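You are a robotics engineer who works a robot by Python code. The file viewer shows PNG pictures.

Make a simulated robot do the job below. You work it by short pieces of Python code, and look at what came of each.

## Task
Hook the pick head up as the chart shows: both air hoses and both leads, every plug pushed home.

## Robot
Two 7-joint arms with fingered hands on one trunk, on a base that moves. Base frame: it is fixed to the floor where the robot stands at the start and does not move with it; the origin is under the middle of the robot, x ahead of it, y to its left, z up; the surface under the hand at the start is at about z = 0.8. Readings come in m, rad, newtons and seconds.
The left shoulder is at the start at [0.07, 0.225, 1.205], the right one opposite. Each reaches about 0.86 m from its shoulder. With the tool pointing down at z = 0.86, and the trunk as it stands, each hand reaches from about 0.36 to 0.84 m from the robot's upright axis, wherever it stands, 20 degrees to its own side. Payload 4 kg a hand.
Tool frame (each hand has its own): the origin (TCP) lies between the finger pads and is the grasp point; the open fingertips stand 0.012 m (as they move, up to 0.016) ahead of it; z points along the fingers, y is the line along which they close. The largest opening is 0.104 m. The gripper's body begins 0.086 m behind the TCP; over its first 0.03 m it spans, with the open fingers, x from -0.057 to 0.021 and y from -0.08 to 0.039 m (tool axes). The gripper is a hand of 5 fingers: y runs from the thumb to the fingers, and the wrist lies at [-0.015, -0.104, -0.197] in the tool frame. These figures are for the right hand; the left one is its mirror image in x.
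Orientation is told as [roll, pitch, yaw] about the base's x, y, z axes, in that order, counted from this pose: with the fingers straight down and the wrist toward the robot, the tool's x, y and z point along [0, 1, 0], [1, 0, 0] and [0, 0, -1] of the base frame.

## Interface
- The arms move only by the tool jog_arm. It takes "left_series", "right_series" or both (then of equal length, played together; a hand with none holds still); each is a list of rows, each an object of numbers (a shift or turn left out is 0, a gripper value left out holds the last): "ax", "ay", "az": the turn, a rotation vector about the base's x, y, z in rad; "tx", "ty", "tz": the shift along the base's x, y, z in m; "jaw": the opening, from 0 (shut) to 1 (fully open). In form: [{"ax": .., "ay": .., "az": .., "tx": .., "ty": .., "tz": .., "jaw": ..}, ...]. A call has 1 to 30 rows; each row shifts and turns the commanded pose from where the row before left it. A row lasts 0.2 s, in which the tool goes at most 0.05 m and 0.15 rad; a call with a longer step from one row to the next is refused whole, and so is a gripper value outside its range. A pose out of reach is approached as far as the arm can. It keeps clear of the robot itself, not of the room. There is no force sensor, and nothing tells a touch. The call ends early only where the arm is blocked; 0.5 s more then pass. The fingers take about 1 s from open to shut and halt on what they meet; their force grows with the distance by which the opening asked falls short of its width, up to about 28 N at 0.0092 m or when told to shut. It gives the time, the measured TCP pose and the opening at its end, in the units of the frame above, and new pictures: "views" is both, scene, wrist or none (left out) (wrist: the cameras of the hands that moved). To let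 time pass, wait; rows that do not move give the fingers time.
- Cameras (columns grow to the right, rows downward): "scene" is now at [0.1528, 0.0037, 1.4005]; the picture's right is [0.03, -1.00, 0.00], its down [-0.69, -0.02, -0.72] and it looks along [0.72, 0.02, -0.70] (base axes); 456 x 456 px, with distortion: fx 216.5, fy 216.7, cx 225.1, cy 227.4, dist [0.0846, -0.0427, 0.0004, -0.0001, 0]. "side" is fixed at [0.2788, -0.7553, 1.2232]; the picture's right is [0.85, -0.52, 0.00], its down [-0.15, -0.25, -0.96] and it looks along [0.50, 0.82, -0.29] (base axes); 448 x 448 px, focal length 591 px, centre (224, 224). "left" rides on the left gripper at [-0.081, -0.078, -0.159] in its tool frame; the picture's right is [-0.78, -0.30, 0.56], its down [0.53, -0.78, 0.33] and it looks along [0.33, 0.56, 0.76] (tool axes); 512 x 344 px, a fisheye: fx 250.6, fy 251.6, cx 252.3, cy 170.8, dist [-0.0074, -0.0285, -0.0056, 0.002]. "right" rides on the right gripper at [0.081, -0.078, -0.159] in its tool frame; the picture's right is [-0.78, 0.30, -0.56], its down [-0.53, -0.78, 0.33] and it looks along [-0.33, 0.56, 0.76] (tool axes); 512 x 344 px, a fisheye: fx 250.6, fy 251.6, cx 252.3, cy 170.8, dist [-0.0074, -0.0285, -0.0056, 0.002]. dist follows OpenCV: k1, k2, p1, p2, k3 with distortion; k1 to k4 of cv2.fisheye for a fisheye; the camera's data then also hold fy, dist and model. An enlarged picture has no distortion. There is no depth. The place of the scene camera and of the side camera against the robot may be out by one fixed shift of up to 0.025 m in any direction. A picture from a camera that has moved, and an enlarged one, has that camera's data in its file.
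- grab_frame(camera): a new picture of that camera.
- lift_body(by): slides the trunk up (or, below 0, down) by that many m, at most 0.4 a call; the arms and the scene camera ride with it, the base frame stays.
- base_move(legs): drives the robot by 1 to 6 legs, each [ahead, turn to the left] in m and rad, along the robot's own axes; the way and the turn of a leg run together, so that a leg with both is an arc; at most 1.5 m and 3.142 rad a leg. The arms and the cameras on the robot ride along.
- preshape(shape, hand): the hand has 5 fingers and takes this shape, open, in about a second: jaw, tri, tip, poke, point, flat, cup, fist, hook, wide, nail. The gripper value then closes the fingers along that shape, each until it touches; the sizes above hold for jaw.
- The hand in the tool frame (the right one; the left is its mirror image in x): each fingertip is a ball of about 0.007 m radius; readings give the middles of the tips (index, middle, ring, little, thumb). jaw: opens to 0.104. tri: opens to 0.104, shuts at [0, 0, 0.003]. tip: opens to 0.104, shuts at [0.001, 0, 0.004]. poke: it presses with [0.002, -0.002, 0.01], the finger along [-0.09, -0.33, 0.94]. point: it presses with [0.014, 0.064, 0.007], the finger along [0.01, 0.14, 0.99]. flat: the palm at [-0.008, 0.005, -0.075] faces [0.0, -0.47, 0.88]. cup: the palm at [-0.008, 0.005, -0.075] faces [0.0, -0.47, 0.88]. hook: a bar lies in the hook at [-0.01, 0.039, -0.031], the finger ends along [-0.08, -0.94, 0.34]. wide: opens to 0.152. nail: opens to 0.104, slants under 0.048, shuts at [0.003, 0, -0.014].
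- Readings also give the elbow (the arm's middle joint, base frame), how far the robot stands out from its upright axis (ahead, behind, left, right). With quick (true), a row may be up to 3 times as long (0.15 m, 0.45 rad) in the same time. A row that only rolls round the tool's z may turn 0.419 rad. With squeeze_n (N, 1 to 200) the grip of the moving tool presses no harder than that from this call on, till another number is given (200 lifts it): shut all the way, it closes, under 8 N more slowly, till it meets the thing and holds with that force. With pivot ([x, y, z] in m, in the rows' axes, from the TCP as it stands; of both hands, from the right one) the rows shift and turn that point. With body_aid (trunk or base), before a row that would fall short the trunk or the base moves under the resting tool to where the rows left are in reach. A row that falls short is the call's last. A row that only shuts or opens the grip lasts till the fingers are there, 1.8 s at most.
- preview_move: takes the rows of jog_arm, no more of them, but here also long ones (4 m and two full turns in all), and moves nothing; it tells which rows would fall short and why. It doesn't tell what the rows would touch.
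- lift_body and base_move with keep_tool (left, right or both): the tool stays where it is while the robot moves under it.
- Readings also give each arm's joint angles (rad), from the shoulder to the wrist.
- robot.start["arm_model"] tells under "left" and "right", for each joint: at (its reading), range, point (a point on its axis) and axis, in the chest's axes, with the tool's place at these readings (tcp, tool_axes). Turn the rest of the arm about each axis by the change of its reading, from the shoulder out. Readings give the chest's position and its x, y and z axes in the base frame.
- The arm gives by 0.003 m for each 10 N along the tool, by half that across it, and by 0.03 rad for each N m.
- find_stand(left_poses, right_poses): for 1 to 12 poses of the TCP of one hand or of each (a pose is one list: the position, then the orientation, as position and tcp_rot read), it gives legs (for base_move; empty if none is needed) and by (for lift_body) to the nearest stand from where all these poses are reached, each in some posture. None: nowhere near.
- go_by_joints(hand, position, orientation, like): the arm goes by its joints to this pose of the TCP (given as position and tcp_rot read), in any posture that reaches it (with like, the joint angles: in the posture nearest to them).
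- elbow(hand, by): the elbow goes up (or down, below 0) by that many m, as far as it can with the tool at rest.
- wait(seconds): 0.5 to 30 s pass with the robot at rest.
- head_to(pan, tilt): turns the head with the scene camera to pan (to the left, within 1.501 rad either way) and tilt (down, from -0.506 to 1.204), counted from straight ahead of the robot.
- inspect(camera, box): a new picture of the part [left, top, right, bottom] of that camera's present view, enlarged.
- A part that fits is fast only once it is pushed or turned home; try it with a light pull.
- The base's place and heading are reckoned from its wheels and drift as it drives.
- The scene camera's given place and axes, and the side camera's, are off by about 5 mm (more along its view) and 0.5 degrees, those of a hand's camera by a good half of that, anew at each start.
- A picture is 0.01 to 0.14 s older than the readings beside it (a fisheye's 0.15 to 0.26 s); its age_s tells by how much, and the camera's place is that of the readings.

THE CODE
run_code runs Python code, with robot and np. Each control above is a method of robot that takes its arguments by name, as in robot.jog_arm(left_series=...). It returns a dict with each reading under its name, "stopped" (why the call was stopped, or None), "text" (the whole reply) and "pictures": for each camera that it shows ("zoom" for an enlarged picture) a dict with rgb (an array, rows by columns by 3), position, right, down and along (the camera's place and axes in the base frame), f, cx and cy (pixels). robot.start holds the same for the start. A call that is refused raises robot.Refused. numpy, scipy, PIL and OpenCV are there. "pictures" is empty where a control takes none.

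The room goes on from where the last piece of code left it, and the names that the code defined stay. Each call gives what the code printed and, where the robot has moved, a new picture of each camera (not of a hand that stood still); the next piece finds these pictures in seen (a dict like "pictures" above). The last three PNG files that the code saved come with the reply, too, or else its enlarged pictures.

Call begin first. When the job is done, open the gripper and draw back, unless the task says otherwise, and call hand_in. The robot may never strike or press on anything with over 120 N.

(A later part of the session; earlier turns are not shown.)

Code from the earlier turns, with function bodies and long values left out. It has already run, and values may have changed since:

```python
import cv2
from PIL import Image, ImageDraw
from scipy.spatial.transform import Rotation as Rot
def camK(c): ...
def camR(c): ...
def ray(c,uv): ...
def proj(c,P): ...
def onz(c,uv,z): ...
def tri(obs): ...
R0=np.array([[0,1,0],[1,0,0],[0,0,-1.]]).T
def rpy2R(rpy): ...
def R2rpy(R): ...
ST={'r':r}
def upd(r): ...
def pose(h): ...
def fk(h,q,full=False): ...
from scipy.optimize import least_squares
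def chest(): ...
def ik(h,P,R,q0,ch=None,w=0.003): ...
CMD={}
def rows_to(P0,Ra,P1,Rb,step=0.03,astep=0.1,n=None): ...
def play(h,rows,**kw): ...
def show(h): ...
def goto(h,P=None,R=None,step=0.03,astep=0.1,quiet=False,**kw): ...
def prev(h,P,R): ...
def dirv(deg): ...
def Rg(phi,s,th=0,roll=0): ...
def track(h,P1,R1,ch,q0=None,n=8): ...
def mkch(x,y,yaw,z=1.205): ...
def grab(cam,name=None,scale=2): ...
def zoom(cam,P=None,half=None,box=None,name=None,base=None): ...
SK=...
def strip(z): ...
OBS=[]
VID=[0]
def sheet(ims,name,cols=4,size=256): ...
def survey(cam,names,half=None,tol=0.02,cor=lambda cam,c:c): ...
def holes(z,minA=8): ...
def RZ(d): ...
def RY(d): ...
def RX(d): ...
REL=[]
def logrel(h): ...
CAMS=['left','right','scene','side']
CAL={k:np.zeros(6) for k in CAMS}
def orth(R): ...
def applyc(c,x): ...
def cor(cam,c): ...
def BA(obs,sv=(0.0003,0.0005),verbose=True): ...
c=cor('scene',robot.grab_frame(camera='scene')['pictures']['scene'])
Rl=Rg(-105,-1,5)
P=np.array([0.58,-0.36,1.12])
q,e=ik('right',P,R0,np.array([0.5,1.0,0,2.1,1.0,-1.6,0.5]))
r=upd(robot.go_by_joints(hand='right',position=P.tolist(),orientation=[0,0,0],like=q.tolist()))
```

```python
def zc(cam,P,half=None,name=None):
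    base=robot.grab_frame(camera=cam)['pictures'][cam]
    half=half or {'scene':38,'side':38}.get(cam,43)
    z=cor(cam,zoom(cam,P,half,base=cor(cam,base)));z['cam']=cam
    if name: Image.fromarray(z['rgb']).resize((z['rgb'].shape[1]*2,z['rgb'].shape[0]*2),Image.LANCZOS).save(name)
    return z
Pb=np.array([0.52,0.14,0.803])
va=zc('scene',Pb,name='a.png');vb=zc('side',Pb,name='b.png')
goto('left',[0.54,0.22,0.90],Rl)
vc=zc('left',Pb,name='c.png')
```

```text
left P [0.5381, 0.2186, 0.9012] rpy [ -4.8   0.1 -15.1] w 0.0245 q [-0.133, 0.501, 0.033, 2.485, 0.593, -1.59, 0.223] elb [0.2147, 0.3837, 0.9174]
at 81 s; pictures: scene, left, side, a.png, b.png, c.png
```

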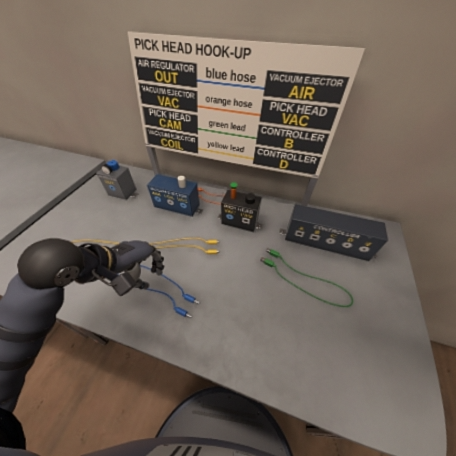

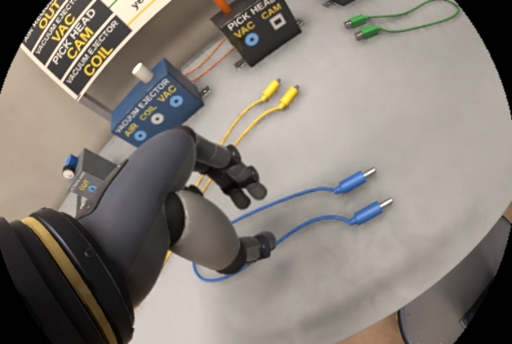

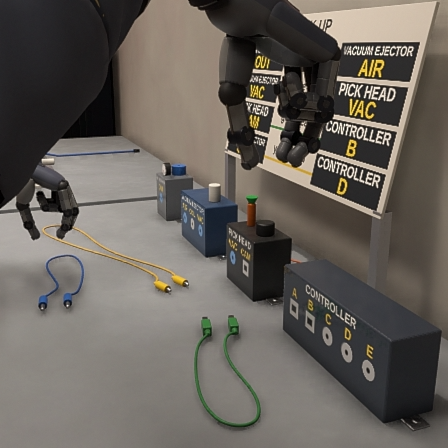

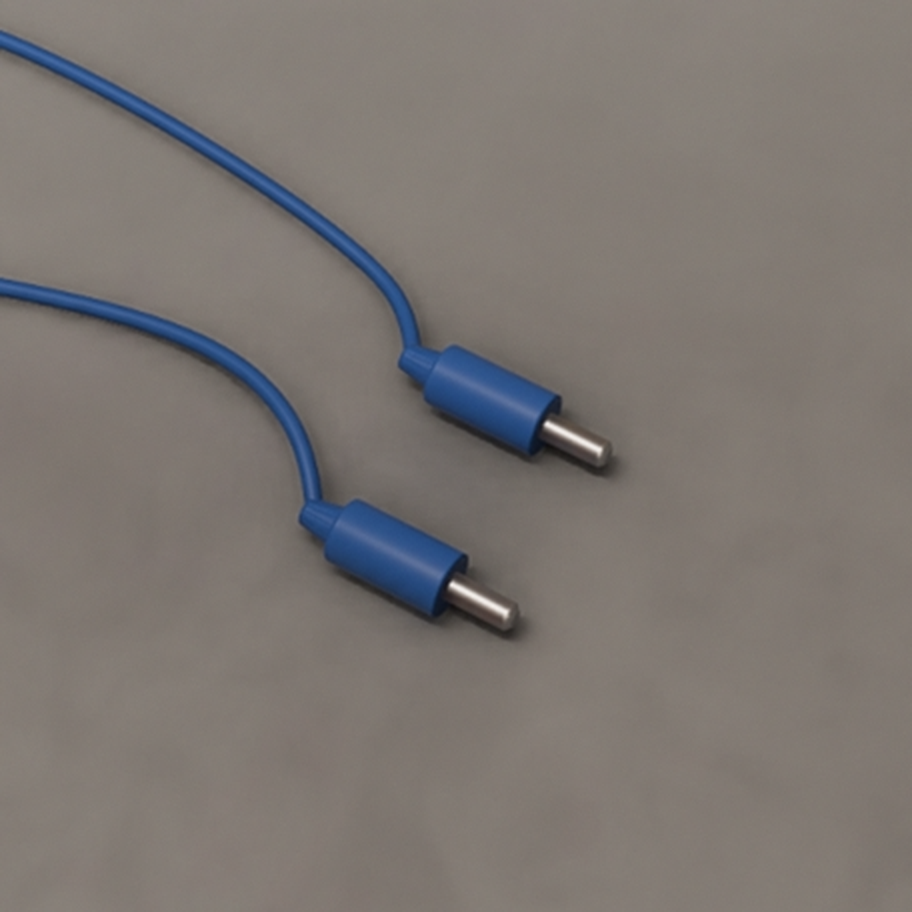

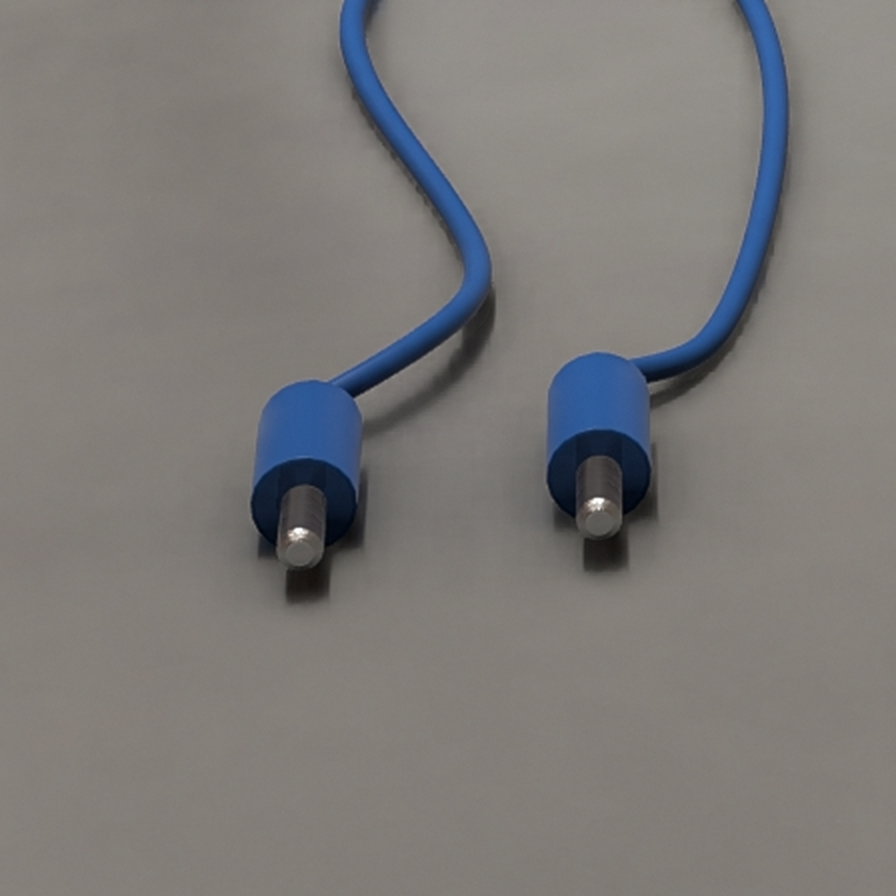

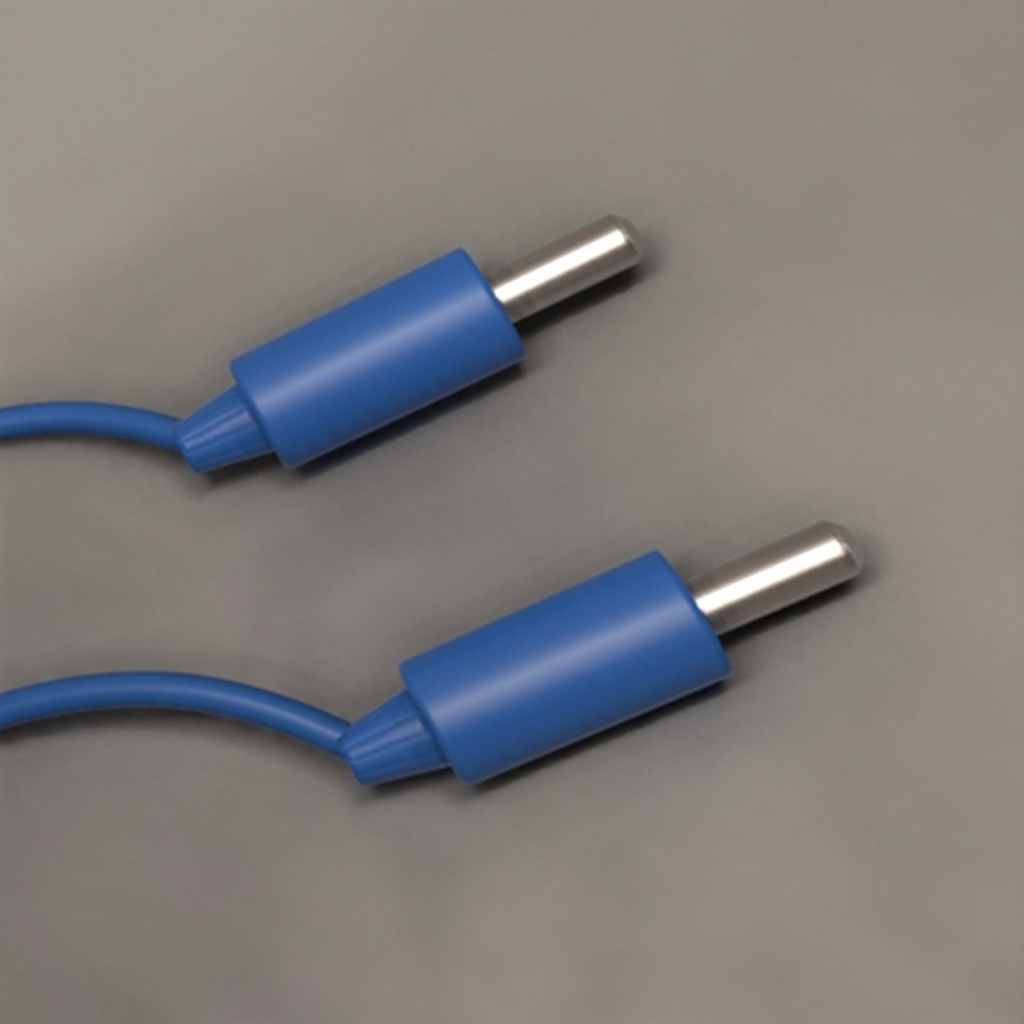

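```python
H2=lambda u,v:((u+.5)/2-.5,(v+.5)/2-.5)
T1,e=tri([(va,H2(609,455)),(vb,H2(598,522)),(vc,H2(634,237))]);print('tip1',T1,e)
F1,e=tri([(va,H2(545,425)),(vb,H2(599,474)),(vc,H2(492,302))]);print('F1',F1,e)
E1,e=tri([(va,H2(405,357)),(vc,H2(187,450))]);print('end1',E1,e)
T2,e=tri([(va,H2(516,617)),(vb,H2(299,553)),(vc,H2(856,546))]);print('tip2',T2,e)
F2,e=tri([(va,H2(451,585)),(vb,H2(304,505)),(vc,H2(694,611))]);print('F2',F2,e)
from scipy.spatial import ConvexHull
from scipy.ndimage import map_coordinates
def pj(c,P):
    q=(np.asarray(P)-c['position'])@camR(c);return q[...,:2]/q[...,2:]*c['f']+np.array([c['cx'],c['cy']])
def score(rgb,col):
    x=cv2.GaussianBlur(rgb.astype(np.float32),(0,0),0.7);r,g,b=x[...,0],x[...,1],x[...,2]
    if col=='blue': return (b-r)/(b+r+12)
    if col=='yellow': return (np.minimum(r,g*1.25)-b)/(r+b+12)
    if col=='orange': return (r-g)/(r+g+12)
    if col=='green': return (g-r)/(g+r+12)
def frame(yaw,pit,roll=0):
    return Rot.from_euler('ZYX',[yaw,-pit,roll]).as_matrix()
DIM={'blue':dict(rb=.007,Lb=.028,rs=.003,Ls=.017)}
TH=np.linspace(0,2*np.pi,48,endpoint=False)
def ringp(x,r): return np.c_[np.full(len(TH),x),r*np.cos(TH),r*np.sin(TH)]
def bodypts(d):
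    if 'w' in d:
        c=d.get('c',0.0015);out=[]
        for x,ins in ((0,c*0.6),(-c*0.6,0),(-d['Lb']+c*0.6,0),(-d['Lb'],c*0.6)):
            for sy in(-1,1):
                for sz in(-1,1):
                    for t in np.linspace(0,np.pi/2,4): out.append([x,sy*(d['w']/2-c+(c-ins)*np.cos(t)),sz*(d['h']/2-c+(c-ins)*np.sin(t))])
        return np.array(out)
    return np.r_[ringp(0,d['rb']-.0003),ringp(-.0005,d['rb']),ringp(-d['Lb']+.0006,d['rb']),ringp(-d['Lb'],d['rb']-.0005)]
def stempts(d):
    if 'w' in d: return np.array([[x,sy*d['ws']/2,sz*d['hs']/2] for x in(0,d['Ls']) for sy in(-1,1) for sz in(-1,1)])
    return np.r_[ringp(0,d['rs']),ringp(d['Ls']-.0012,d['rs']),ringp(d['Ls'],d['rs']*.6)]
def conepts(d): return np.r_[ringp(-d['Lb'],.0045),ringp(-d['Lb']-.009,.0025)]
def world(x,pts): return pts@frame(*x[3:]).T+x[:3]
def hull(c,W):
    uv=pj(c,W);return uv,ConvexHull(uv).vertices
def inside(uvh,p,m):
    return cv2.pointPolygonTest(uvh.astype(np.float32),(float(p[0]),float(p[1])),True)>-m
def corresp(c,x,d,col,k):
    if '_s' not in c: c['_s']={}
    if col not in c['_s']: c['_s'][col]=score(c['rgb'],col)
    S=c['_s'][col];G=c['rgb'].astype(np.float32).mean(2);bp=bodypts(d);uv,hv=hull(c,world(x,bp));sc=c['f']/((x[:3]-c['position'])@c['along'])
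    us,hs=hull(c,world(x,stempts(d)));uc,hc=hull(c,world(x,conepts(d)));cen=uv[hv].mean(0);out=[]
    kk=max(3,k*sc);ts=np.arange(-kk,kk+.1,.5);acc=0;stp=0.0012*sc
    for i,j in zip(hv,np.roll(hv,-1)):
        e=uv[j]-uv[i];L=np.linalg.norm(e)
        if L<1e-6: continue
        n=np.array([e[1],-e[0]])/L
        if n@(uv[i]-cen)<0:n=-n
        while acc<L:
            t=acc/L;acc+=stp;p=uv[i]+t*e
            if inside(us[hs],p,.001*sc) or inside(uc[hc],p,.001*sc): continue
            if not(kk+3<p[0]<S.shape[1]-kk-3 and kk+3<p[1]<S.shape[0]-kk-3): continue
            Q=p+ts[:,None]*n
            a=map_coordinates(S,[(Q-2*n)[:,1],(Q-2*n)[:,0]],order=1);b=map_coordinates(S,[(Q+2*n)[:,1],(Q+2*n)[:,0]],order=1)
            g=a-b;m=np.argmax(g)
            if g[m]<0.13 or m in(0,len(ts)-1): continue
            w=np.clip(g-0.6*g[m],0,None)*(abs(ts-ts[m])<3);q=p+n*(w@ts/w.sum())
            dark=map_coordinates(G,[[(q+4*n)[1]],[(q+4*n)[0]]],order=1)[0]
            out.append((i,j,t,n,q,dark))
        acc-=L
    return out
def fit(views,x0,col,ks=(.003,.002,.001,.0007),fitdim=None,extra=None,flat=False):
    x=np.array(x0,float);d=dict(DIM[col]);nd=fitdim or []
    for k in ks:
        C=[corresp(c,x,d,col,k) for c in views];xs=x.copy()
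        def res(y):
            dd=dict(d);dd.update({n:y[6+i] for i,n in enumerate(nd)});W=world(y[:6],bodypts(dd));out=[]
            for c,cc in zip(views,C):
                if not cc: continue
                uv=pj(c,W);sc=c['f']/((xs[:3]-c['position'])@c['along'])
                I,J,T,N,Q,_=map(np.array,zip(*cc))
                out.append((((uv[I]*(1-T[:,None])+uv[J]*T[:,None])-Q)*N).sum(1)/sc/0.0002)
            if extra:
                for c,uvp,pt in extra:
                    sc=c['f']/((xs[:3]-c['position'])@c['along']);out.append(3*(pj(c,world(y[:6],np.array([pt])))[0]-uvp)/sc/0.0002)
            out.append((y[:6]-xs)/np.array([.005]*3+[.2,.2,.2 if 'w' in d else .001]))
            if flat: out.append(np.array([y[4],y[5]])/0.002)
            return np.concatenate(out)
        s=least_squares(res,np.r_[x,[d[n] for n in nd]],loss='cauchy',f_scale=max(1,k/.0007),x_scale=[.001]*3+[.05]*3+[.001]*len(nd))
        x=s.x[:6];d.update({n:s.x[6+i] for i,n in enumerate(nd)})
    return x,d,C,np.median(abs(s.fun))*0.2
def overlay(views,x,col,name,C=None,d=None,pts=(),size=512):
    d=d or DIM[col];ims=[]
    for vi,c in enumerate(views):
        im=Image.fromarray(c['rgb']);k=2;im=im.resize((im.width*k,im.height*k),Image.LANCZOS);D=ImageDraw.Draw(im);f=lambda p:tuple((np.array(p)+.5)*k-.5)
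        if x is not None:
            for P,cl in((bodypts(d),(255,0,0)),(stempts(d),(255,0,255))):
                uv,hv=hull(c,world(x,P));D.line([f(p) for p in uv[np.r_[hv,hv[:1]]]],fill=cl,width=1)
        if C:
            for cc in C[vi]: p=f(cc[4]);D.ellipse([p[0]-1.5,p[1]-1.5,p[0]+1.5,p[1]+1.5],fill=(255,255,255))
        for P in pts:
            p=f(pj(c,np.array(P)));D.line([p[0]-9,p[1],p[0]+9,p[1]],fill=(0,255,0),width=2);D.line([p[0],p[1]-9,p[0],p[1]+9],fill=(0,255,0),width=2)
        ims.append(im)
    sheet(ims,name,min(len(ims),3 if len(ims)!=4 else 2),size)
def px(x): return 'F %s yaw %.1f pitch %.1f roll %.1f'%(x[:3],*np.degrees(x[3:]))
def xfrom(F,T): a=np.array(T)-F;return np.r_[F,np.arctan2(a[1],a[0]),np.arcsin(a[2]/np.linalg.norm(a)),0]
for F,T in((F2,T2),(F1,T1)):
    x,d,C,e=fit([va,vb,vc],xfrom(F,T),'blue',fitdim=['rb','Lb']);print(px(x),d,e,np.linalg.norm(T-x[:3]))
overlay([va,vb,vc],x,'blue','a.png',C,d)
```

```text
tip1 [0.5288 0.1066 0.8011] [0.0013 0.0022 0.0012]
F1 [0.5336 0.122  0.8011] [0.0017 0.0023 0.001 ]
end1 [0.5415 0.1569 0.8057] [0.0005 0.0005]
tip2 [0.4915 0.1181 0.8011] [0.0013 0.0026 0.0016]
F2 [0.4963 0.1335 0.801 ] [0.0017 0.0026 0.0012]
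F [0.4975 0.1317 0.7909] yaw -105.4 pitch -5.7 roll -0.0 {'rb': np.float64(0.007016861497712327), 'Lb': np.float64(0.028942727515873738), 'rs': 0.003, 'Ls': 0.017} 0.14436101310486768 0.018016834688337216
F [0.5348 0.1201 0.7955] yaw -107.0 pitch -1.6 roll 0.0 {'rb': np.float64(0.006844886915728823), 'Lb': np.float64(0.028779138405131816), 'rs': 0.003, 'Ls': 0.017} 0.04431963744217829 0.015817528621936403
at 81 s; pictures: a.png
```

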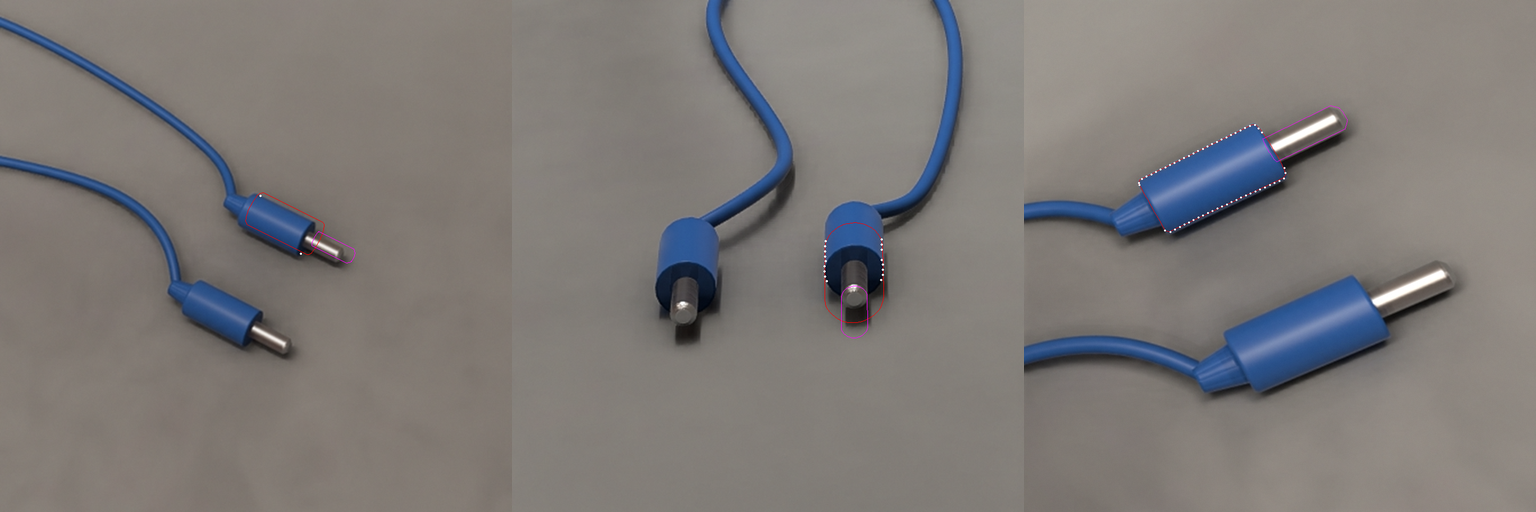

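```python
def uncor(cam,z):
    x=CAL[cam];R=camR(z)@Rot.from_rotvec(x[3:]).as_matrix().T;d=strip(z);d.pop('_s',None)
    d['position']=z['position']-R@x[:3];d['right'],d['down'],d['along']=R.T;return d
DIM['blue']=dict(rb=.007,Lb=.029,rs=.003,Ls=.016)
XB={'b1':np.r_[0.5336,0.122,0.8011,np.radians(-107),0,0],'b2':np.r_[0.4963,0.1335,0.801,np.radians(-106),0,0]}
def addplug(z,vid,ims,names=('b1','b2'),col='blue'):
    for n in names:
        x,d,C,e=fit([z],XB[n],col,ks=(.006,.004,.002,.001,.0007),flat=True)
        ctr=world(x,np.array([[-DIM[col]['Lb']/2,0,0]]))[0]
        print(z['cam'],n,px(x),len(C[0]),round(e,2))
        if len(C[0])>25:
            OBS.append(dict(cam=z['cam'],vid=vid,n=n,c=uncor(z['cam'],z),uv=pj(z,ctr),area=0));SK.setdefault(n,ctr)
    overlay([z],x,col,'t.png',C);ims.append(Image.open('t.png').copy())
ims=[]
vs={o['cam']:o['vid'] for o in OBS}
addplug(va,vs['scene'],ims);addplug(vb,vs['side'],ims);VID[0]+=1;addplug(vc,VID[0],ims)
survey('left',['AIR','COIL','VAC','PVAC','CAM'],cor=cor);
for o in OBS:
    if o['vid']==VID[0]: o['vid']-=1
for P,R in [([0.56,0.24,0.90],Rg(-105,-1,30)),([0.60,0.25,0.92],RZ(-20)@RY(20)@R0),([0.60,0.24,0.92],RZ(30)@RX(-10)@R0)]:
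    goto('left',P,R)
    survey('left',['OUT','AIR','COIL','VAC','PVAC','CAM'],cor=cor,tol=0.012)
    z=zc('left',Pb);addplug(z,VID[0],ims)
sheet(ims,'a.png',3,400)
s=BA(OBS)
```

```text
scene b1 F [0.5399 0.1269 0.7812] yaw -107.5 pitch 0.0 roll 0.0 56 0.05
scene b2 F [0.5015 0.1391 0.7805] yaw -107.2 pitch 0.0 roll -0.0 56 0.05
side b1 F [0.5444 0.1536 0.7872] yaw -106.9 pitch -0.0 roll 0.0 39 0.05
side b2 F [0.5059 0.1644 0.7875] yaw -106.6 pitch -0.0 roll 0.0 39 0.07
left b1 F [0.5361 0.1194 0.7919] yaw -107.6 pitch 0.0 roll 0.0 58 0.06
left b2 F [0.4968 0.1318 0.7939] yaw -106.9 pitch -0.0 roll 0.0 59 0.04
left P [0.5602, 0.2415, 0.9005] rpy [-30.3   0.  -15.3] w 0.0245 q [-0.12, 0.461, 0.316, 2.185, 1.129, -1.518, 0.098] elb [0.2174, 0.3743, 0.9164]
left b1 F [0.5333 0.1152 0.7919] yaw -107.9 pitch 0.0 roll -0.0 58 0.07
left b2 F [0.4943 0.1294 0.7958] yaw -107.2 pitch -0.0 roll -0.0 59 0.04
left P [0.6003, 0.2508, 0.9202] rpy [  0.4  19.7 -19.7] w 0.0245 q [0.468, 0.757, -0.372, 2.11, 0.894, -1.819, 0.342] elb [0.3641, 0.4449, 0.9935]
left b1 F [0.5313 0.1236 0.7925] yaw -107.5 pitch -0.0 roll -0.0 61 0.02
left b2 F [0.4928 0.1358 0.793 ] yaw -107.4 pitch 0.0 roll -0.0 63 0.03
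left P [0.6007, 0.2396, 0.9206] rpy [-10.3  -0.2  29.7] w 0.0245 q [0.19, 0.684, -0.353, 2.405, 0.255, -1.787, 1.206] elb [0.3026, 0.428, 0.955]
left b1 F [0.5315 0.1176 0.7923] yaw -107.1 pitch 0.0 roll -0.0 66 0.02
left b2 F [0.4931 0.1294 0.7934] yaw -107.1 pitch 0.0 roll 0.0 70 0.03
OUT [0.8952 0.5217 0.8486] area [20. 33. 17.  8. 37. 11. 20.]
AIR [0.8624 0.3347 0.8483] area [21. 34. 36. 30. 23. 28. 10. 27. 35. 39. 31. 28.]
COIL [0.8537 0.2854 0.8483] area [19. 33. 42. 22. 25. 10. 24. 32. 34. 29. 27.]
VAC [0.8449 0.236  0.8483] area [22. 41. 27. 30. 12. 29. 38. 39. 33. 32.]
PVAC [0.8149 0.0662 0.8484] area [25. 38. 35. 13. 30. 41. 36. 42.]
CAM [0.8052 0.0108 0.8486] area [ 85. 124.  88.  48.  91. 128. 108. 140.]
A [ 0.7755 -0.1592  0.8484] area [ 90.  62. 106.  76.  72.]
B [ 0.7674 -0.2035  0.8487] area [92. 61. 98. 67. 68. 65.]
C [ 0.7592 -0.2479  0.8488] area [25. 16. 25. 16. 19.]
D [ 0.7513 -0.2923  0.8488] area [26. 16. 24. 13. 21.]
E [ 0.7434 -0.3367  0.8488] area [26. 23. 12. 22. 19.]
b1 [0.5374 0.1352 0.8053] area [0 0 0 0 0 0]
b2 [0.5    0.1468 0.805 ] area [0 0 0 0 0 0]
left [ 0.001   0.0015 -0.002   0.0031 -0.0011 -0.0003]
right [-0.0021  0.0012 -0.0048 -0.0026 -0.0042 -0.002 ]
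scene [ 0.0059  0.0148  0.0144 -0.0012  0.0009 -0.0039]
side [ 0.0098  0.018   0.0024  0.0003  0.0022 -0.0013]
err mm [0.11 0.04 0.26 0.14 0.18 0.07 0.17 0.23 0.02 0.1  0.23 0.1  0.03 0.12
 0.14 0.07 0.06 0.11 0.11 0.02 0.17 0.33 0.34 0.15 0.01 0.14 0.18 0.1
 0.12 0.19 0.04 0.09 0.19 0.11 0.03 0.03 0.09 0.45 0.23 0.05 0.29 0.69
 0.07 0.07 0.23 0.13 0.13 0.05 0.08 0.07 0.12 0.2  0.05 0.05 0.09 0.1
 0.14 0.02 0.07 0.08 0.3  0.11 0.04 0.04 0.07 0.11 0.06 0.11 0.13 0.15
 0.03 0.09 0.53 0.1  0.09 0.19 0.17 0.16 0.08 0.19 4.11 0.25 0.12 0.27
 0.15 0.06 0.25 0.1  0.04 0.07 0.11 0.16 0.12 0.29]
[[ 0.   0.   0.  -0.   0.  -0. ]
 [-0.7  0.2 -0.1 -0.3 -0.8  0. ]
 [-0.1 -0.4  0.1  0.2 -0.2 -0.2]
 [ 0.1 -0.3  0.   0.1  0.  -0.3]
 [ 0.3  0.1 -0.1  0.2  0.3  0.2]
 [ 0.1 -0.5 -0.4  0.5  0.2 -0. ]
 [ 0.1  0.9  0.  -0.8  0.1  0.2]
 [ 0.6 -0.8  0.3  0.3  0.6  0.4]
 [-0.7 -0.3 -0.2  0.8 -0.7 -0.1]
 [-0.1  0.8 -0.2 -0.7 -0.1 -0. ]
 [ 0.   0.   0.   0.   0.  -0. ]
 [ 1.3  0.1  0.2 -0.1  1.  -0.2]
 [-0.3  0.9 -0.1 -0.7 -0.5 -0.4]
 [ 0.   0.1 -0.2 -0.3 -0.8  0.6]
 [ 0.6 -0.6 -0.   0.5  5.3 -3. ]
 [-0.9  0.2  1.6  0.1 -0.4  5.4]]
at 87 s; pictures: scene, left, side, t.png, a.png
```

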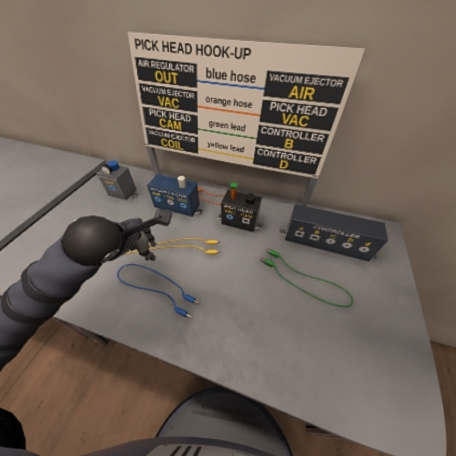

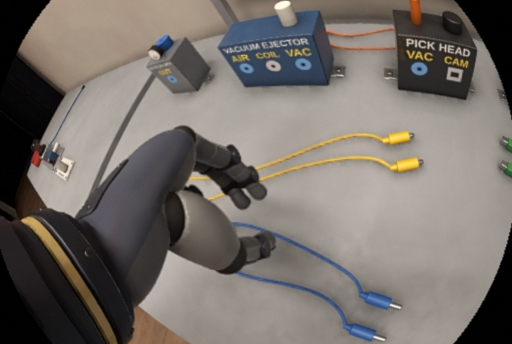

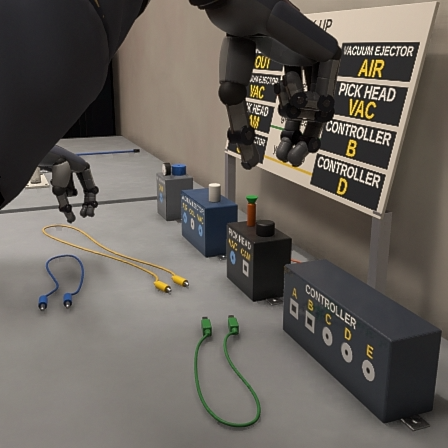

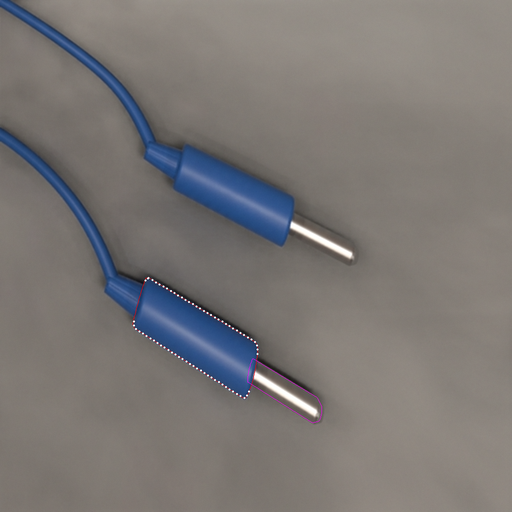

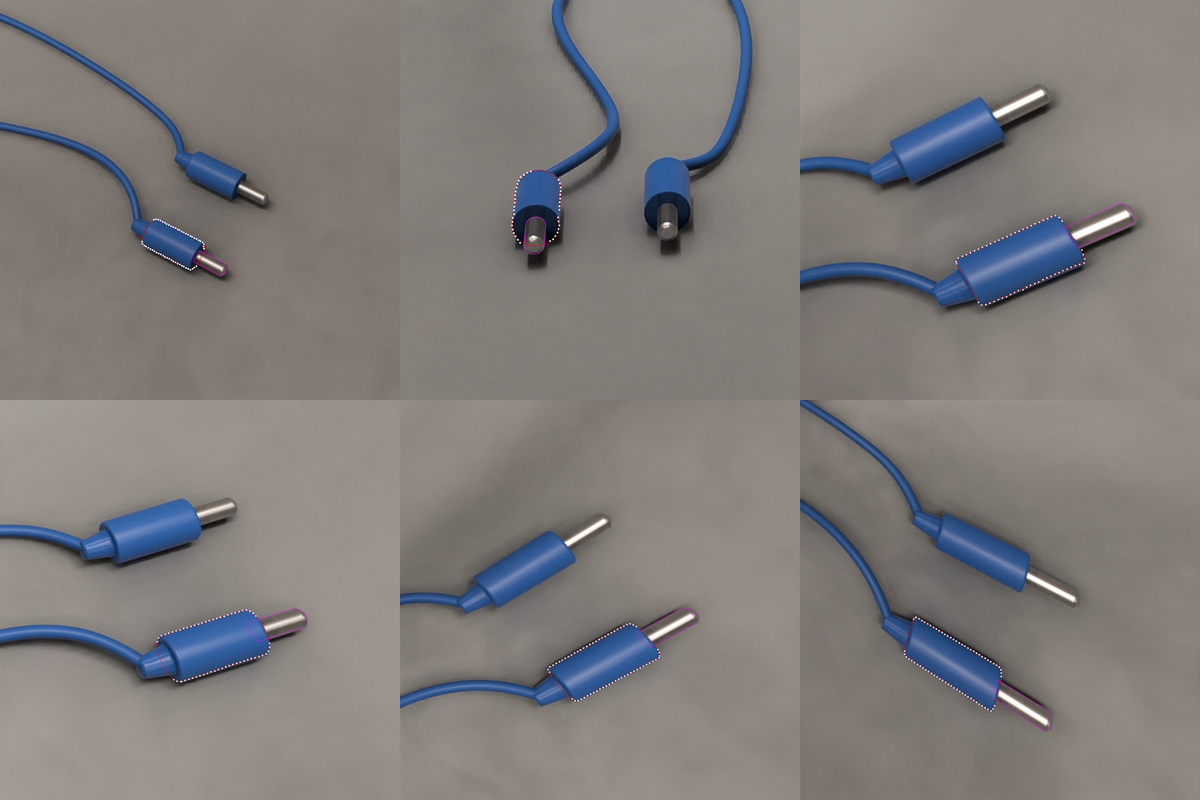

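```python
bad=OBS[82];print(bad['cam'],bad['n'],bad['vid']);OBS.remove(bad) if False else OBS.pop(82)
s=BA(OBS,sv=(0.0006,0.002),verbose=False)
print({k:v for k,v in SK.items()});print(CAL)
def recor(z,old):
    x=old[z['cam']];R=camR(z)@Rot.from_rotvec(x[3:]).as_matrix().T;d=dict(z)
    d['position']=z['position']-R@x[:3];d['right'],d['down'],d['along']=R.T;return cor(z['cam'],d)
vb=zc('side',Pb);vc=zc('left',Pb);va=zc('scene',Pb)
for n in('b2','b1'):
    x0=np.r_[SK[n]+0.014*dirv(-107.3),np.radians(-107.3),0,0]
    for v in (va,vb,vc):
        x,d,C,e=fit([v],x0,'blue',fitdim=['rb','Lb'],flat=True);print(n,v['cam'],px(x),d,e)
    x,d,C,e=fit([va,vb,vc],x0,'blue',fitdim=['rb','Lb'],flat=True);print(n,px(x),d,e);XB[n]=x
overlay([va,vb,vc],x,'blue','a.png',C,d)
```

```text
left COIL 19
{'OUT': array([0.896 , 0.5216, 0.8477]), 'AIR': array([0.8631, 0.3346, 0.8472]), 'COIL': array([0.8544, 0.2852, 0.8472]), 'VAC': array([0.8455, 0.2358, 0.8471]), 'PVAC': array([0.8154, 0.0657, 0.8471]), 'CAM': array([0.8057, 0.0103, 0.8472]), 'A': array([ 0.7758, -0.1597,  0.8471]), 'B': array([ 0.7678, -0.2041,  0.8471]), 'C': array([ 0.7597, -0.2486,  0.8471]), 'D': array([ 0.7518, -0.2931,  0.8471]), 'E': array([ 0.7439, -0.3376,  0.8471]), 'b1': array([0.5376, 0.1348, 0.8037]), 'b2': array([0.5003, 0.1465, 0.8034])}
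{'left': array([ 0.0015,  0.0024, -0.001 ,  0.005 , -0.0005, -0.0004]), 'right': array([-0.0022,  0.0028, -0.004 , -0.0001, -0.0045, -0.0009]), 'scene': array([ 0.0063,  0.017 ,  0.0151,  0.0011,  0.0009, -0.0035]), 'side': array([ 0.0099,  0.0202,  0.0012,  0.0012,  0.0026, -0.0018])}
b2 scene F [0.4962 0.1335 0.8036] yaw -107.3 pitch 0.0 roll -0.0 {'rb': np.float64(0.006767332503347779), 'Lb': np.float64(0.02752906297514637), 'rs': 0.003, 'Ls': 0.016} 0.024511423974402115
b2 side F [0.496  0.1331 0.8032] yaw -107.1 pitch 0.0 roll -0.0 {'rb': np.float64(0.006766639903390117), 'Lb': np.float64(0.029132626198534572), 'rs': 0.003, 'Ls': 0.016} 0.03558500184646448
b2 left F [0.4966 0.1307 0.8037] yaw -107.1 pitch -0.0 roll -0.0 {'rb': np.float64(0.006807555337600928), 'Lb': np.float64(0.017376704957704357), 'rs': 0.003, 'Ls': 0.016} 0.009948505265855057
b2 F [0.4971 0.134  0.8009] yaw -107.2 pitch -0.0 roll 0.0 {'rb': np.float64(0.006841232583139305), 'Lb': np.float64(0.02765759198361172), 'rs': 0.003, 'Ls': 0.016} 0.04135318863651782
b1 scene F [0.5334 0.1219 0.8038] yaw -107.4 pitch 0.0 roll 0.0 {'rb': np.float64(0.0067763464733459535), 'Lb': np.float64(0.027426078709716056), 'rs': 0.003, 'Ls': 0.016} 0.0249484462613908
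b1 side F [0.5333 0.1214 0.8035] yaw -107.3 pitch 0.0 roll 0.0 {'rb': np.float64(0.006752744012977414), 'Lb': np.float64(0.028980781592458423), 'rs': 0.003, 'Ls': 0.016} 0.01772972941282914
b1 left F [0.5339 0.1194 0.8045] yaw -107.1 pitch -0.0 roll -0.0 {'rb': np.float64(0.006752417101557889), 'Lb': np.float64(0.02779492385089706), 'rs': 0.003, 'Ls': 0.016} 0.012344905785850827
b1 F [0.5347 0.1225 0.8007] yaw -107.3 pitch -0.0 roll 0.0 {'rb': np.float64(0.006828766806988812), 'Lb': np.float64(0.02755186495225006), 'rs': 0.003, 'Ls': 0.016} 0.023947203426680393
at 87 s; pictures: a.png
```

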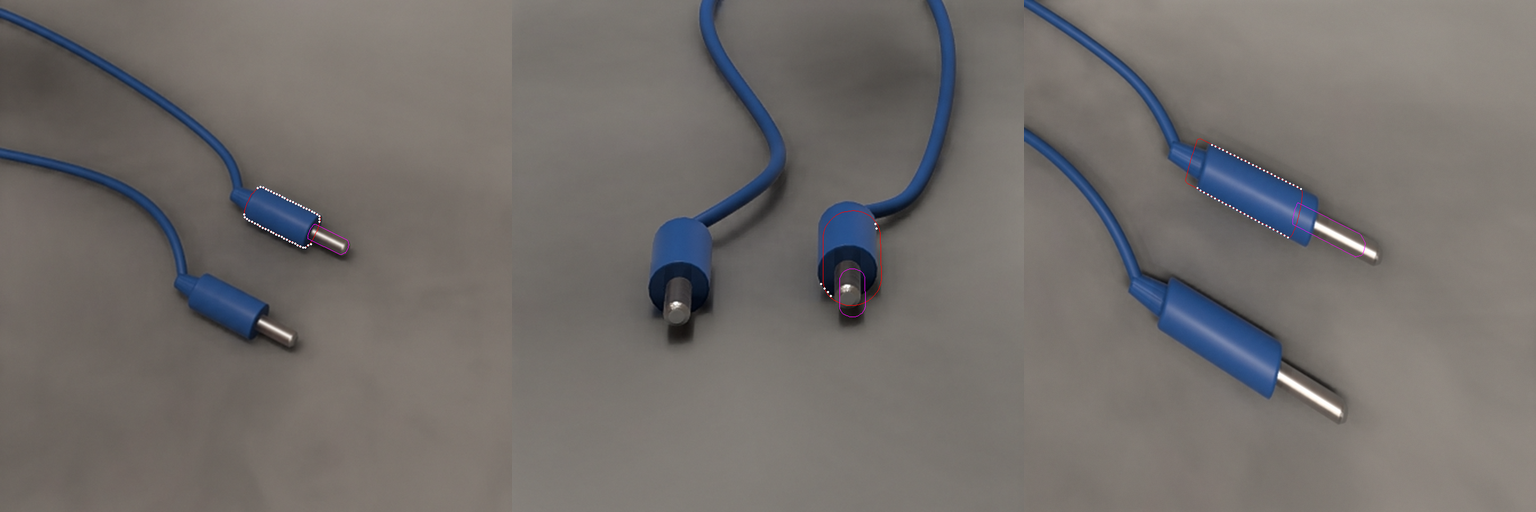

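```python
DIM['blue']=dict(rb=.00675,Lb=.0275,rs=.003,Ls=.016)
goto('left',[0.70,0.28,0.90],Rg(-22,-1,0))
upd(robot.jog_arm(left_series=[{'jaw':0.13}]))
P,R=pose('left');print(ST['r']['left_fingertips'])
def grid(z,P,R,name,y=0):
    k=2;im=Image.fromarray(z['rgb']);im=im.resize((im.width*k,im.height*k),Image.LANCZOS);im=im.point(lambda v:255*(v/255)**0.6);D=ImageDraw.Draw(im);f=lambda p:tuple((pj(z,P+R@np.array(p))+.5)*k-.5)
    for x in np.arange(-.03,.031,.01):
        D.line([f([x,y,-.09]),f([x,y,.02])],fill=(255,255,0) if abs(x)<1e-6 else (0,200,0));D.text(f([x,y,.024]),'%d'%round(x*1000),fill=(255,0,0))
    for zz in np.arange(-.09,.021,.01):
        D.line([f([-.03,y,zz]),f([.03,y,zz])],fill=(255,255,0) if abs(zz)<1e-6 else (0,200,0));D.text(f([-.034,y,zz]),'%d'%round(zz*1000),fill=(255,0,0))
    im.save(name)
z=zc('side',P+[0,0,0.035],45);grid(z,P,R,'a.png')
z=zc('left',P,55,name='b.png')
```

```text
left P [0.7002, 0.2789, 0.9006] rpy [ 0.1  0.4 68.2] w 0.0245 q [0.953, 0.716, -1.087, 1.799, 0.545, -2.012, 1.951] elb [0.4507, 0.4285, 1.0639]
[[-0.0081, 0.0093, 0.0043], [0.0102, 0.0121, 0.0036], [0.0248, -0.0068, -0.0568], [0.0367, -0.0079, -0.063], [-0.0002, -0.0096, 0.0018]]
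at 90 s; pictures: scene, left, side, a.png, b.png
```

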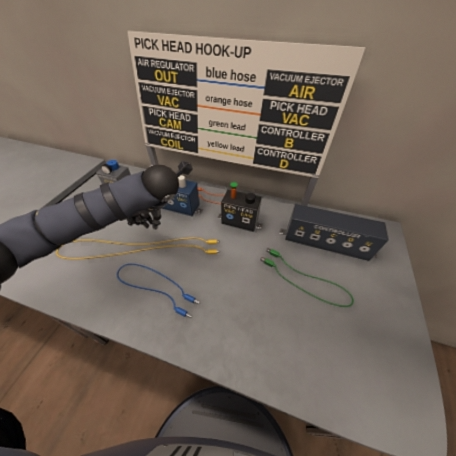

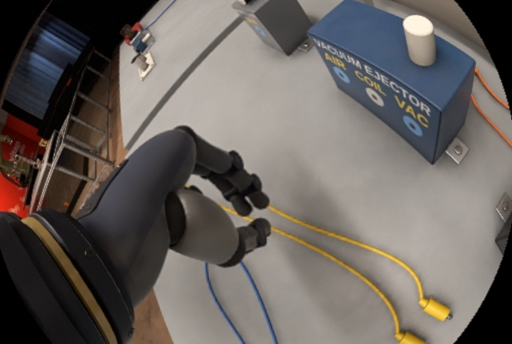

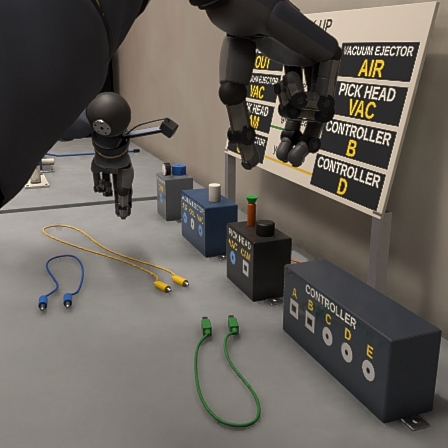

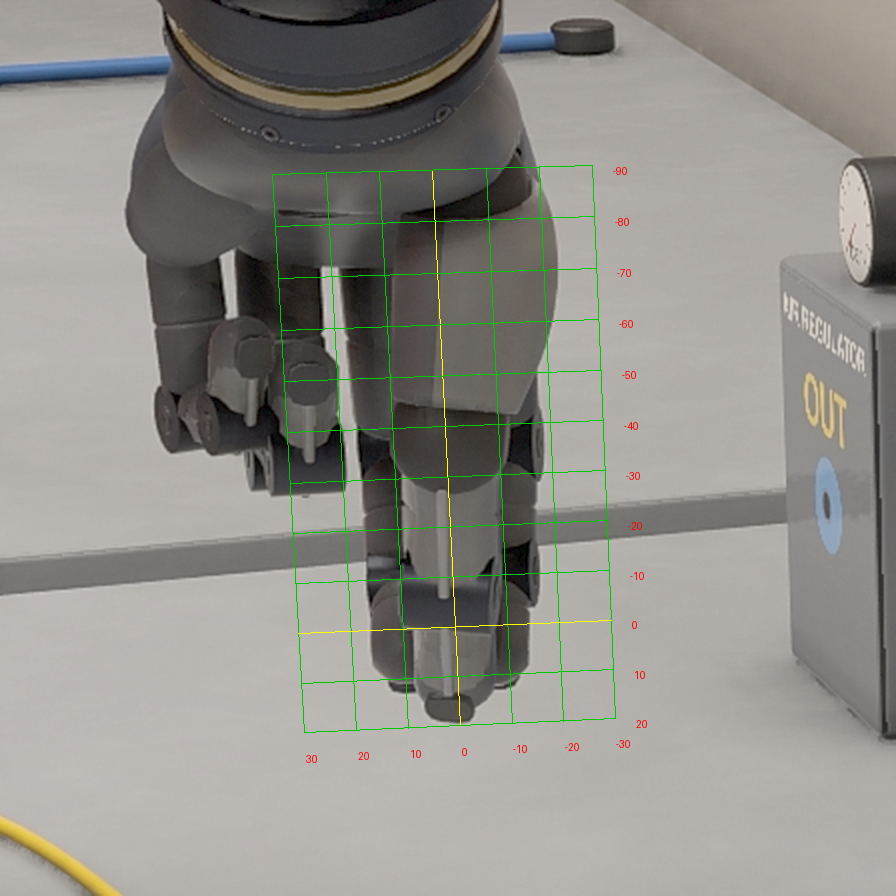

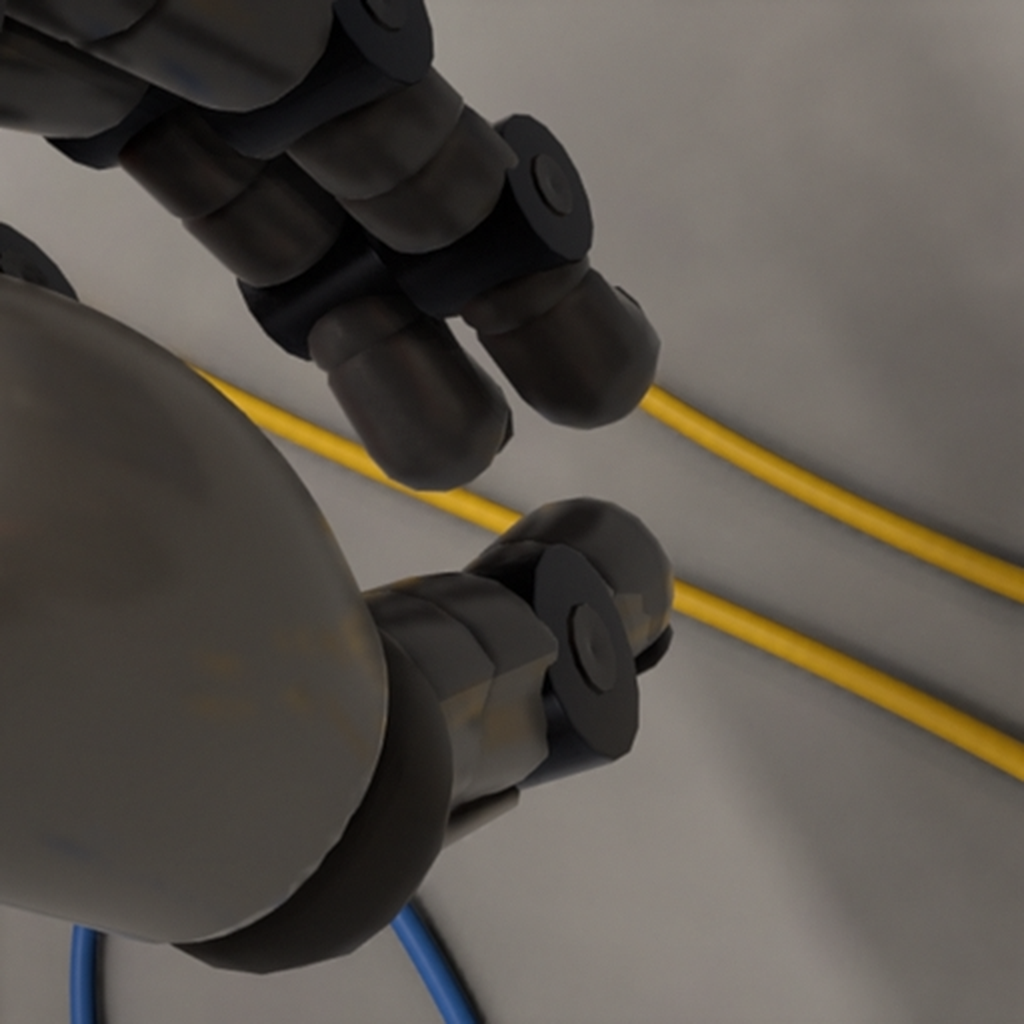

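```python
def hole_in(cam,n,half=None,tol=0.008):
    z=zc(cam,SK[n],half);p=pj(z,SK[n]);sc=z['f']/((SK[n]-z['position'])@z['along'])
    hs=[h for h in holes(z) if np.linalg.norm(h[0]-p)<tol*sc]
    if not hs: return z,None,None
    h=min(hs,key=lambda h:np.linalg.norm(h[0]-p))[0]
    return z,h,(h-p)/sc
for d in [(0,0,0),(0,0,.001),(0,0,.001),(0,0,-.001),(0,0,-.001),(0,.001,0),(0,.001,0),(0,-.001,0),(0,-.001,0)]:
    r=upd(robot.jog_arm(left_series=[dict(tx=d[0],ty=d[1],tz=d[2])]))
    z,h,e=hole_in('left','COIL')
    print(d,np.array(r['left_position']),z['position'],np.array(z['along']),h.round(1),(e*1000).round(2))
```

```text
(0, 0, 0) [0.7    0.2786 0.9007] [0.7461 0.1748 1.0578] [-0.1     0.6388 -0.7629] [215.5 294.4] [ 1.72 -0.03]
(0, 0, 0.001) [0.701  0.2798 0.9001] [0.7458 0.1741 1.058 ] [-0.1019  0.6379 -0.7633] [215.2 301.6] [1.97 1.36]
(0, 0, 0.001) [0.6997 0.2785 0.9019] [0.7441 0.1743 1.0613] [-0.1008  0.6389 -0.7626] [204.2 298.7] [-0.02  0.4 ]
(0, 0, -0.001) [0.7004 0.2795 0.8994] [0.7451 0.176  1.0592] [-0.1008  0.6394 -0.7622] [206.7 290.7] [-0.32 -0.48]
(0, 0, -0.001) [0.6994 0.279  0.8999] [0.746  0.1769 1.058 ] [-0.0994  0.6401 -0.7619] [209.7 294.3] [ 0.45 -0.33]
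(0, 0.001, 0) [0.6994 0.2789 0.8998] [0.7459 0.1768 1.0579] [-0.0995  0.6402 -0.7618] [208.8 292.2] [ 0.25 -0.68]
(0, 0.001, 0) [0.7007 0.2807 0.899 ] [0.7439 0.1765 1.0583] [-0.1008  0.6389 -0.7627] [205.  302.5] [-0.1   1.28]
(0, -0.001, 0) [0.7001 0.2808 0.8993] [0.7456 0.1764 1.0584] [-0.0995  0.6384 -0.7633] [215.8 292.8] [ 2.39 -0.29]
(0, -0.001, 0) [0.6996 0.2807 0.899 ] [0.7456 0.175  1.0591] [-0.1011  0.6389 -0.7626] [215.7 295.8] [ 2.   -0.15]
at 94 s; pictures: scene, side, 263_zoom.png, 266_zoom.png, 269_zoom.png
```

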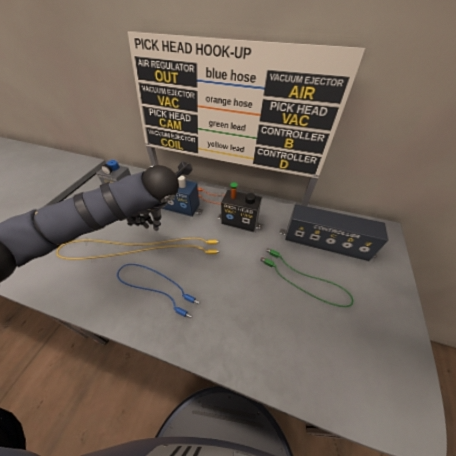

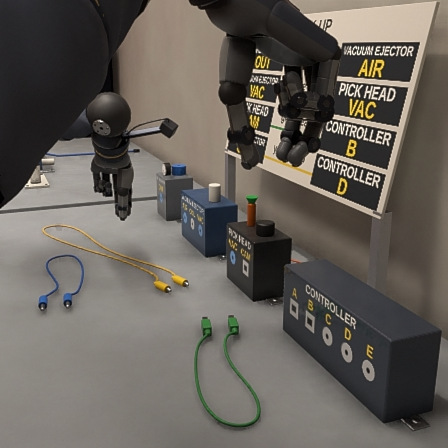

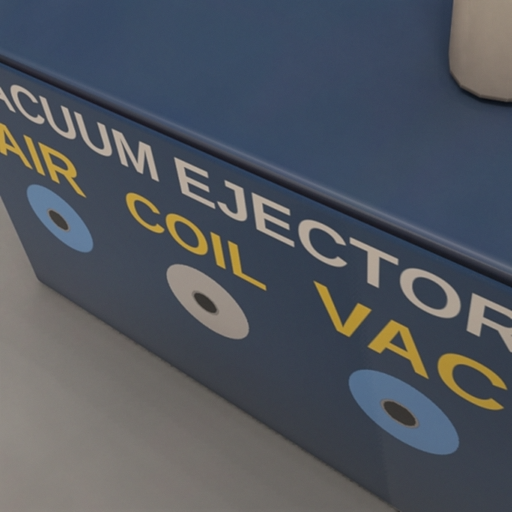

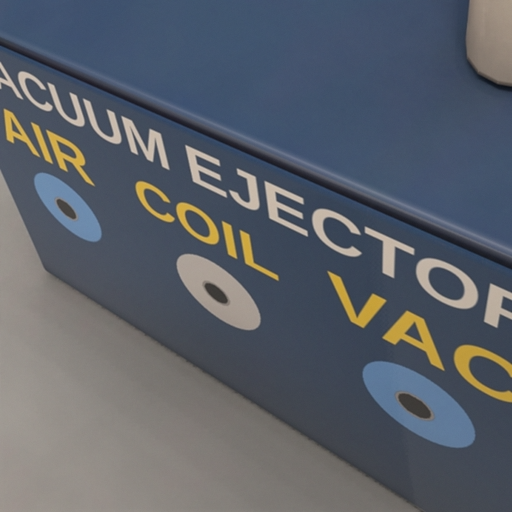

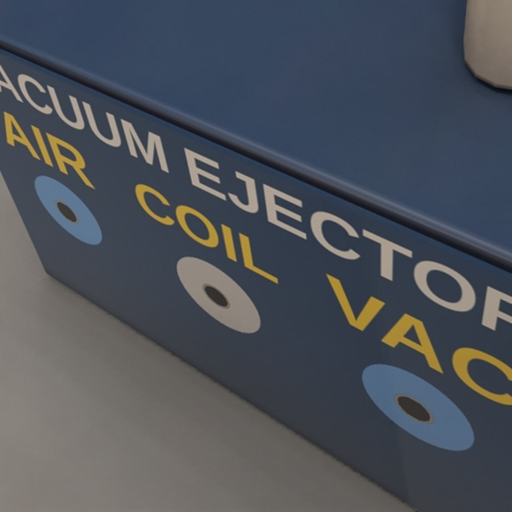

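```python
for h in('left','right'): CMD[h]=pose(h)
def play(h,rows,gain=0.3,**kw):
    r=None
    for i in range(0,len(rows),30):
        ch=rows[i:i+30]
        r=upd(robot.jog_arm(**{h+'_series':ch},**kw))
        P,R=CMD[h]
        for w in ch:
            P=P+np.array([w.get('tx',0),w.get('ty',0),w.get('tz',0)]);R=Rot.from_rotvec([w.get('ax',0),w.get('ay',0),w.get('az',0)]).as_matrix()@R
        Pm,Rm=pose(h);g=gain
        if r.get('stopped') or (gain>0 and np.linalg.norm(Pm-P)>0.006): g=1;print('resync',Pm-P)
        CMD[h]=(P+g*(Pm-P),Rot.from_rotvec(g*Rot.from_matrix(Rm@R.T).as_rotvec()).as_matrix()@R)
        if r.get('stopped'): print(r['text'][:400]);break
    return r
def goto(h,P=None,R=None,step=0.03,astep=0.1,quiet=False,jaw=None,**kw):
    P0,Ra=CMD[h]
    P=P0 if P is None else np.array(P,float);R=Ra if R is None else R
    rows=rows_to(P0,Ra,P,R,step,astep)
    if jaw is not None: rows[0]['jaw']=jaw
    r=play(h,rows,**kw)
    if not quiet: show(h)
    return r
def mv(h,d,step=0.02,**kw): return goto(h,CMD[h][0]+np.array(d),None,step,**kw)
def grip(h,j,**kw):
    r=upd(robot.jog_arm(**{h+'_series':[{'jaw':j},{},{}]},**kw));print('width',r[h+'_grip_width'],r[h+'_fingertips'][:2],r[h+'_fingertips'][4]);return r
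TC={}
def mkTC():
    for h in('left','right'):
        L=[(R.T@(c['position']-P),R.T@orth(camR(c))) for hh,P,R,c in REL if hh==h]
        TC[h]=(np.mean([l[0] for l in L],0),orth(np.mean([l[1] for l in L],0)))
mkTC()
def setcam(z,p,R):
    d=dict(z);d['position']=p;d['right'],d['down'],d['along']=R.T;return d
def toolcam(z,h): return cor(h,setcam(z,*TC[h]))
def owncam(z,h):
    t=toolcam(z,h);P,R=CMD[h];return setcam(z,P+R@t['position'],R@camR(t))
ZT=0.797
F=np.array([0.5334,0.1217,0.8037]);ph=-107.3;Rp=Rg(ph,-1,5)
G=F-0.017*dirv(ph)
goto('left',[G[0],G[1],0.88],Rp,jaw=0.24);logrel('left')
goto('left',[G[0],G[1],0.83],Rp);logrel('left')
goto('left',[G[0],G[1],0.814],Rp,step=0.008);logrel('left');mkTC()
print(ST['r']['left_fingertips'])
z1=zc('side',G);z2=zc('left',G)
def tips(h):
    P,R=CMD[h];t=np.array(ST['r'][h+'_fingertips']);return [P+R@t[i] for i in(0,1,4)]
overlay([z1,owncam(z2,'left')],np.r_[F,np.radians(ph),0,0],'blue','a.png',pts=tips('left'),size=700)
```

```text
left P [0.5402, 0.1367, 0.8805] rpy [ -4.6  -0.4 -17.1] w 0.0241 q [0.827, 1.038, -1.358, 2.463, 0.435, -1.229, 1.21] elb [0.3756, 0.497, 1.0808]
left P [0.54, 0.137, 0.8288] rpy [ -4.7  -0.2 -16.9] w 0.0241 q [0.738, 1.018, -1.431, 2.356, 0.283, -1.119, 1.239] elb [0.3658, 0.4947, 1.0693]
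left P [0.5385, 0.1375, 0.8135] rpy [ -4.7  -0.1 -16.9] w 0.0241 q [0.707, 1.009, -1.442, 2.321, 0.243, -1.089, 1.246] elb [0.3581, 0.4909, 1.0605]
[[-0.008, 0.0187, 0.0039], [0.0086, 0.0199, 0.0034], [0.0259, -0.007, -0.0564], [0.0368, -0.009, -0.062], [0.0012, -0.0202, 0.0029]]
at 99 s; pictures: scene, left, side, a.png
```

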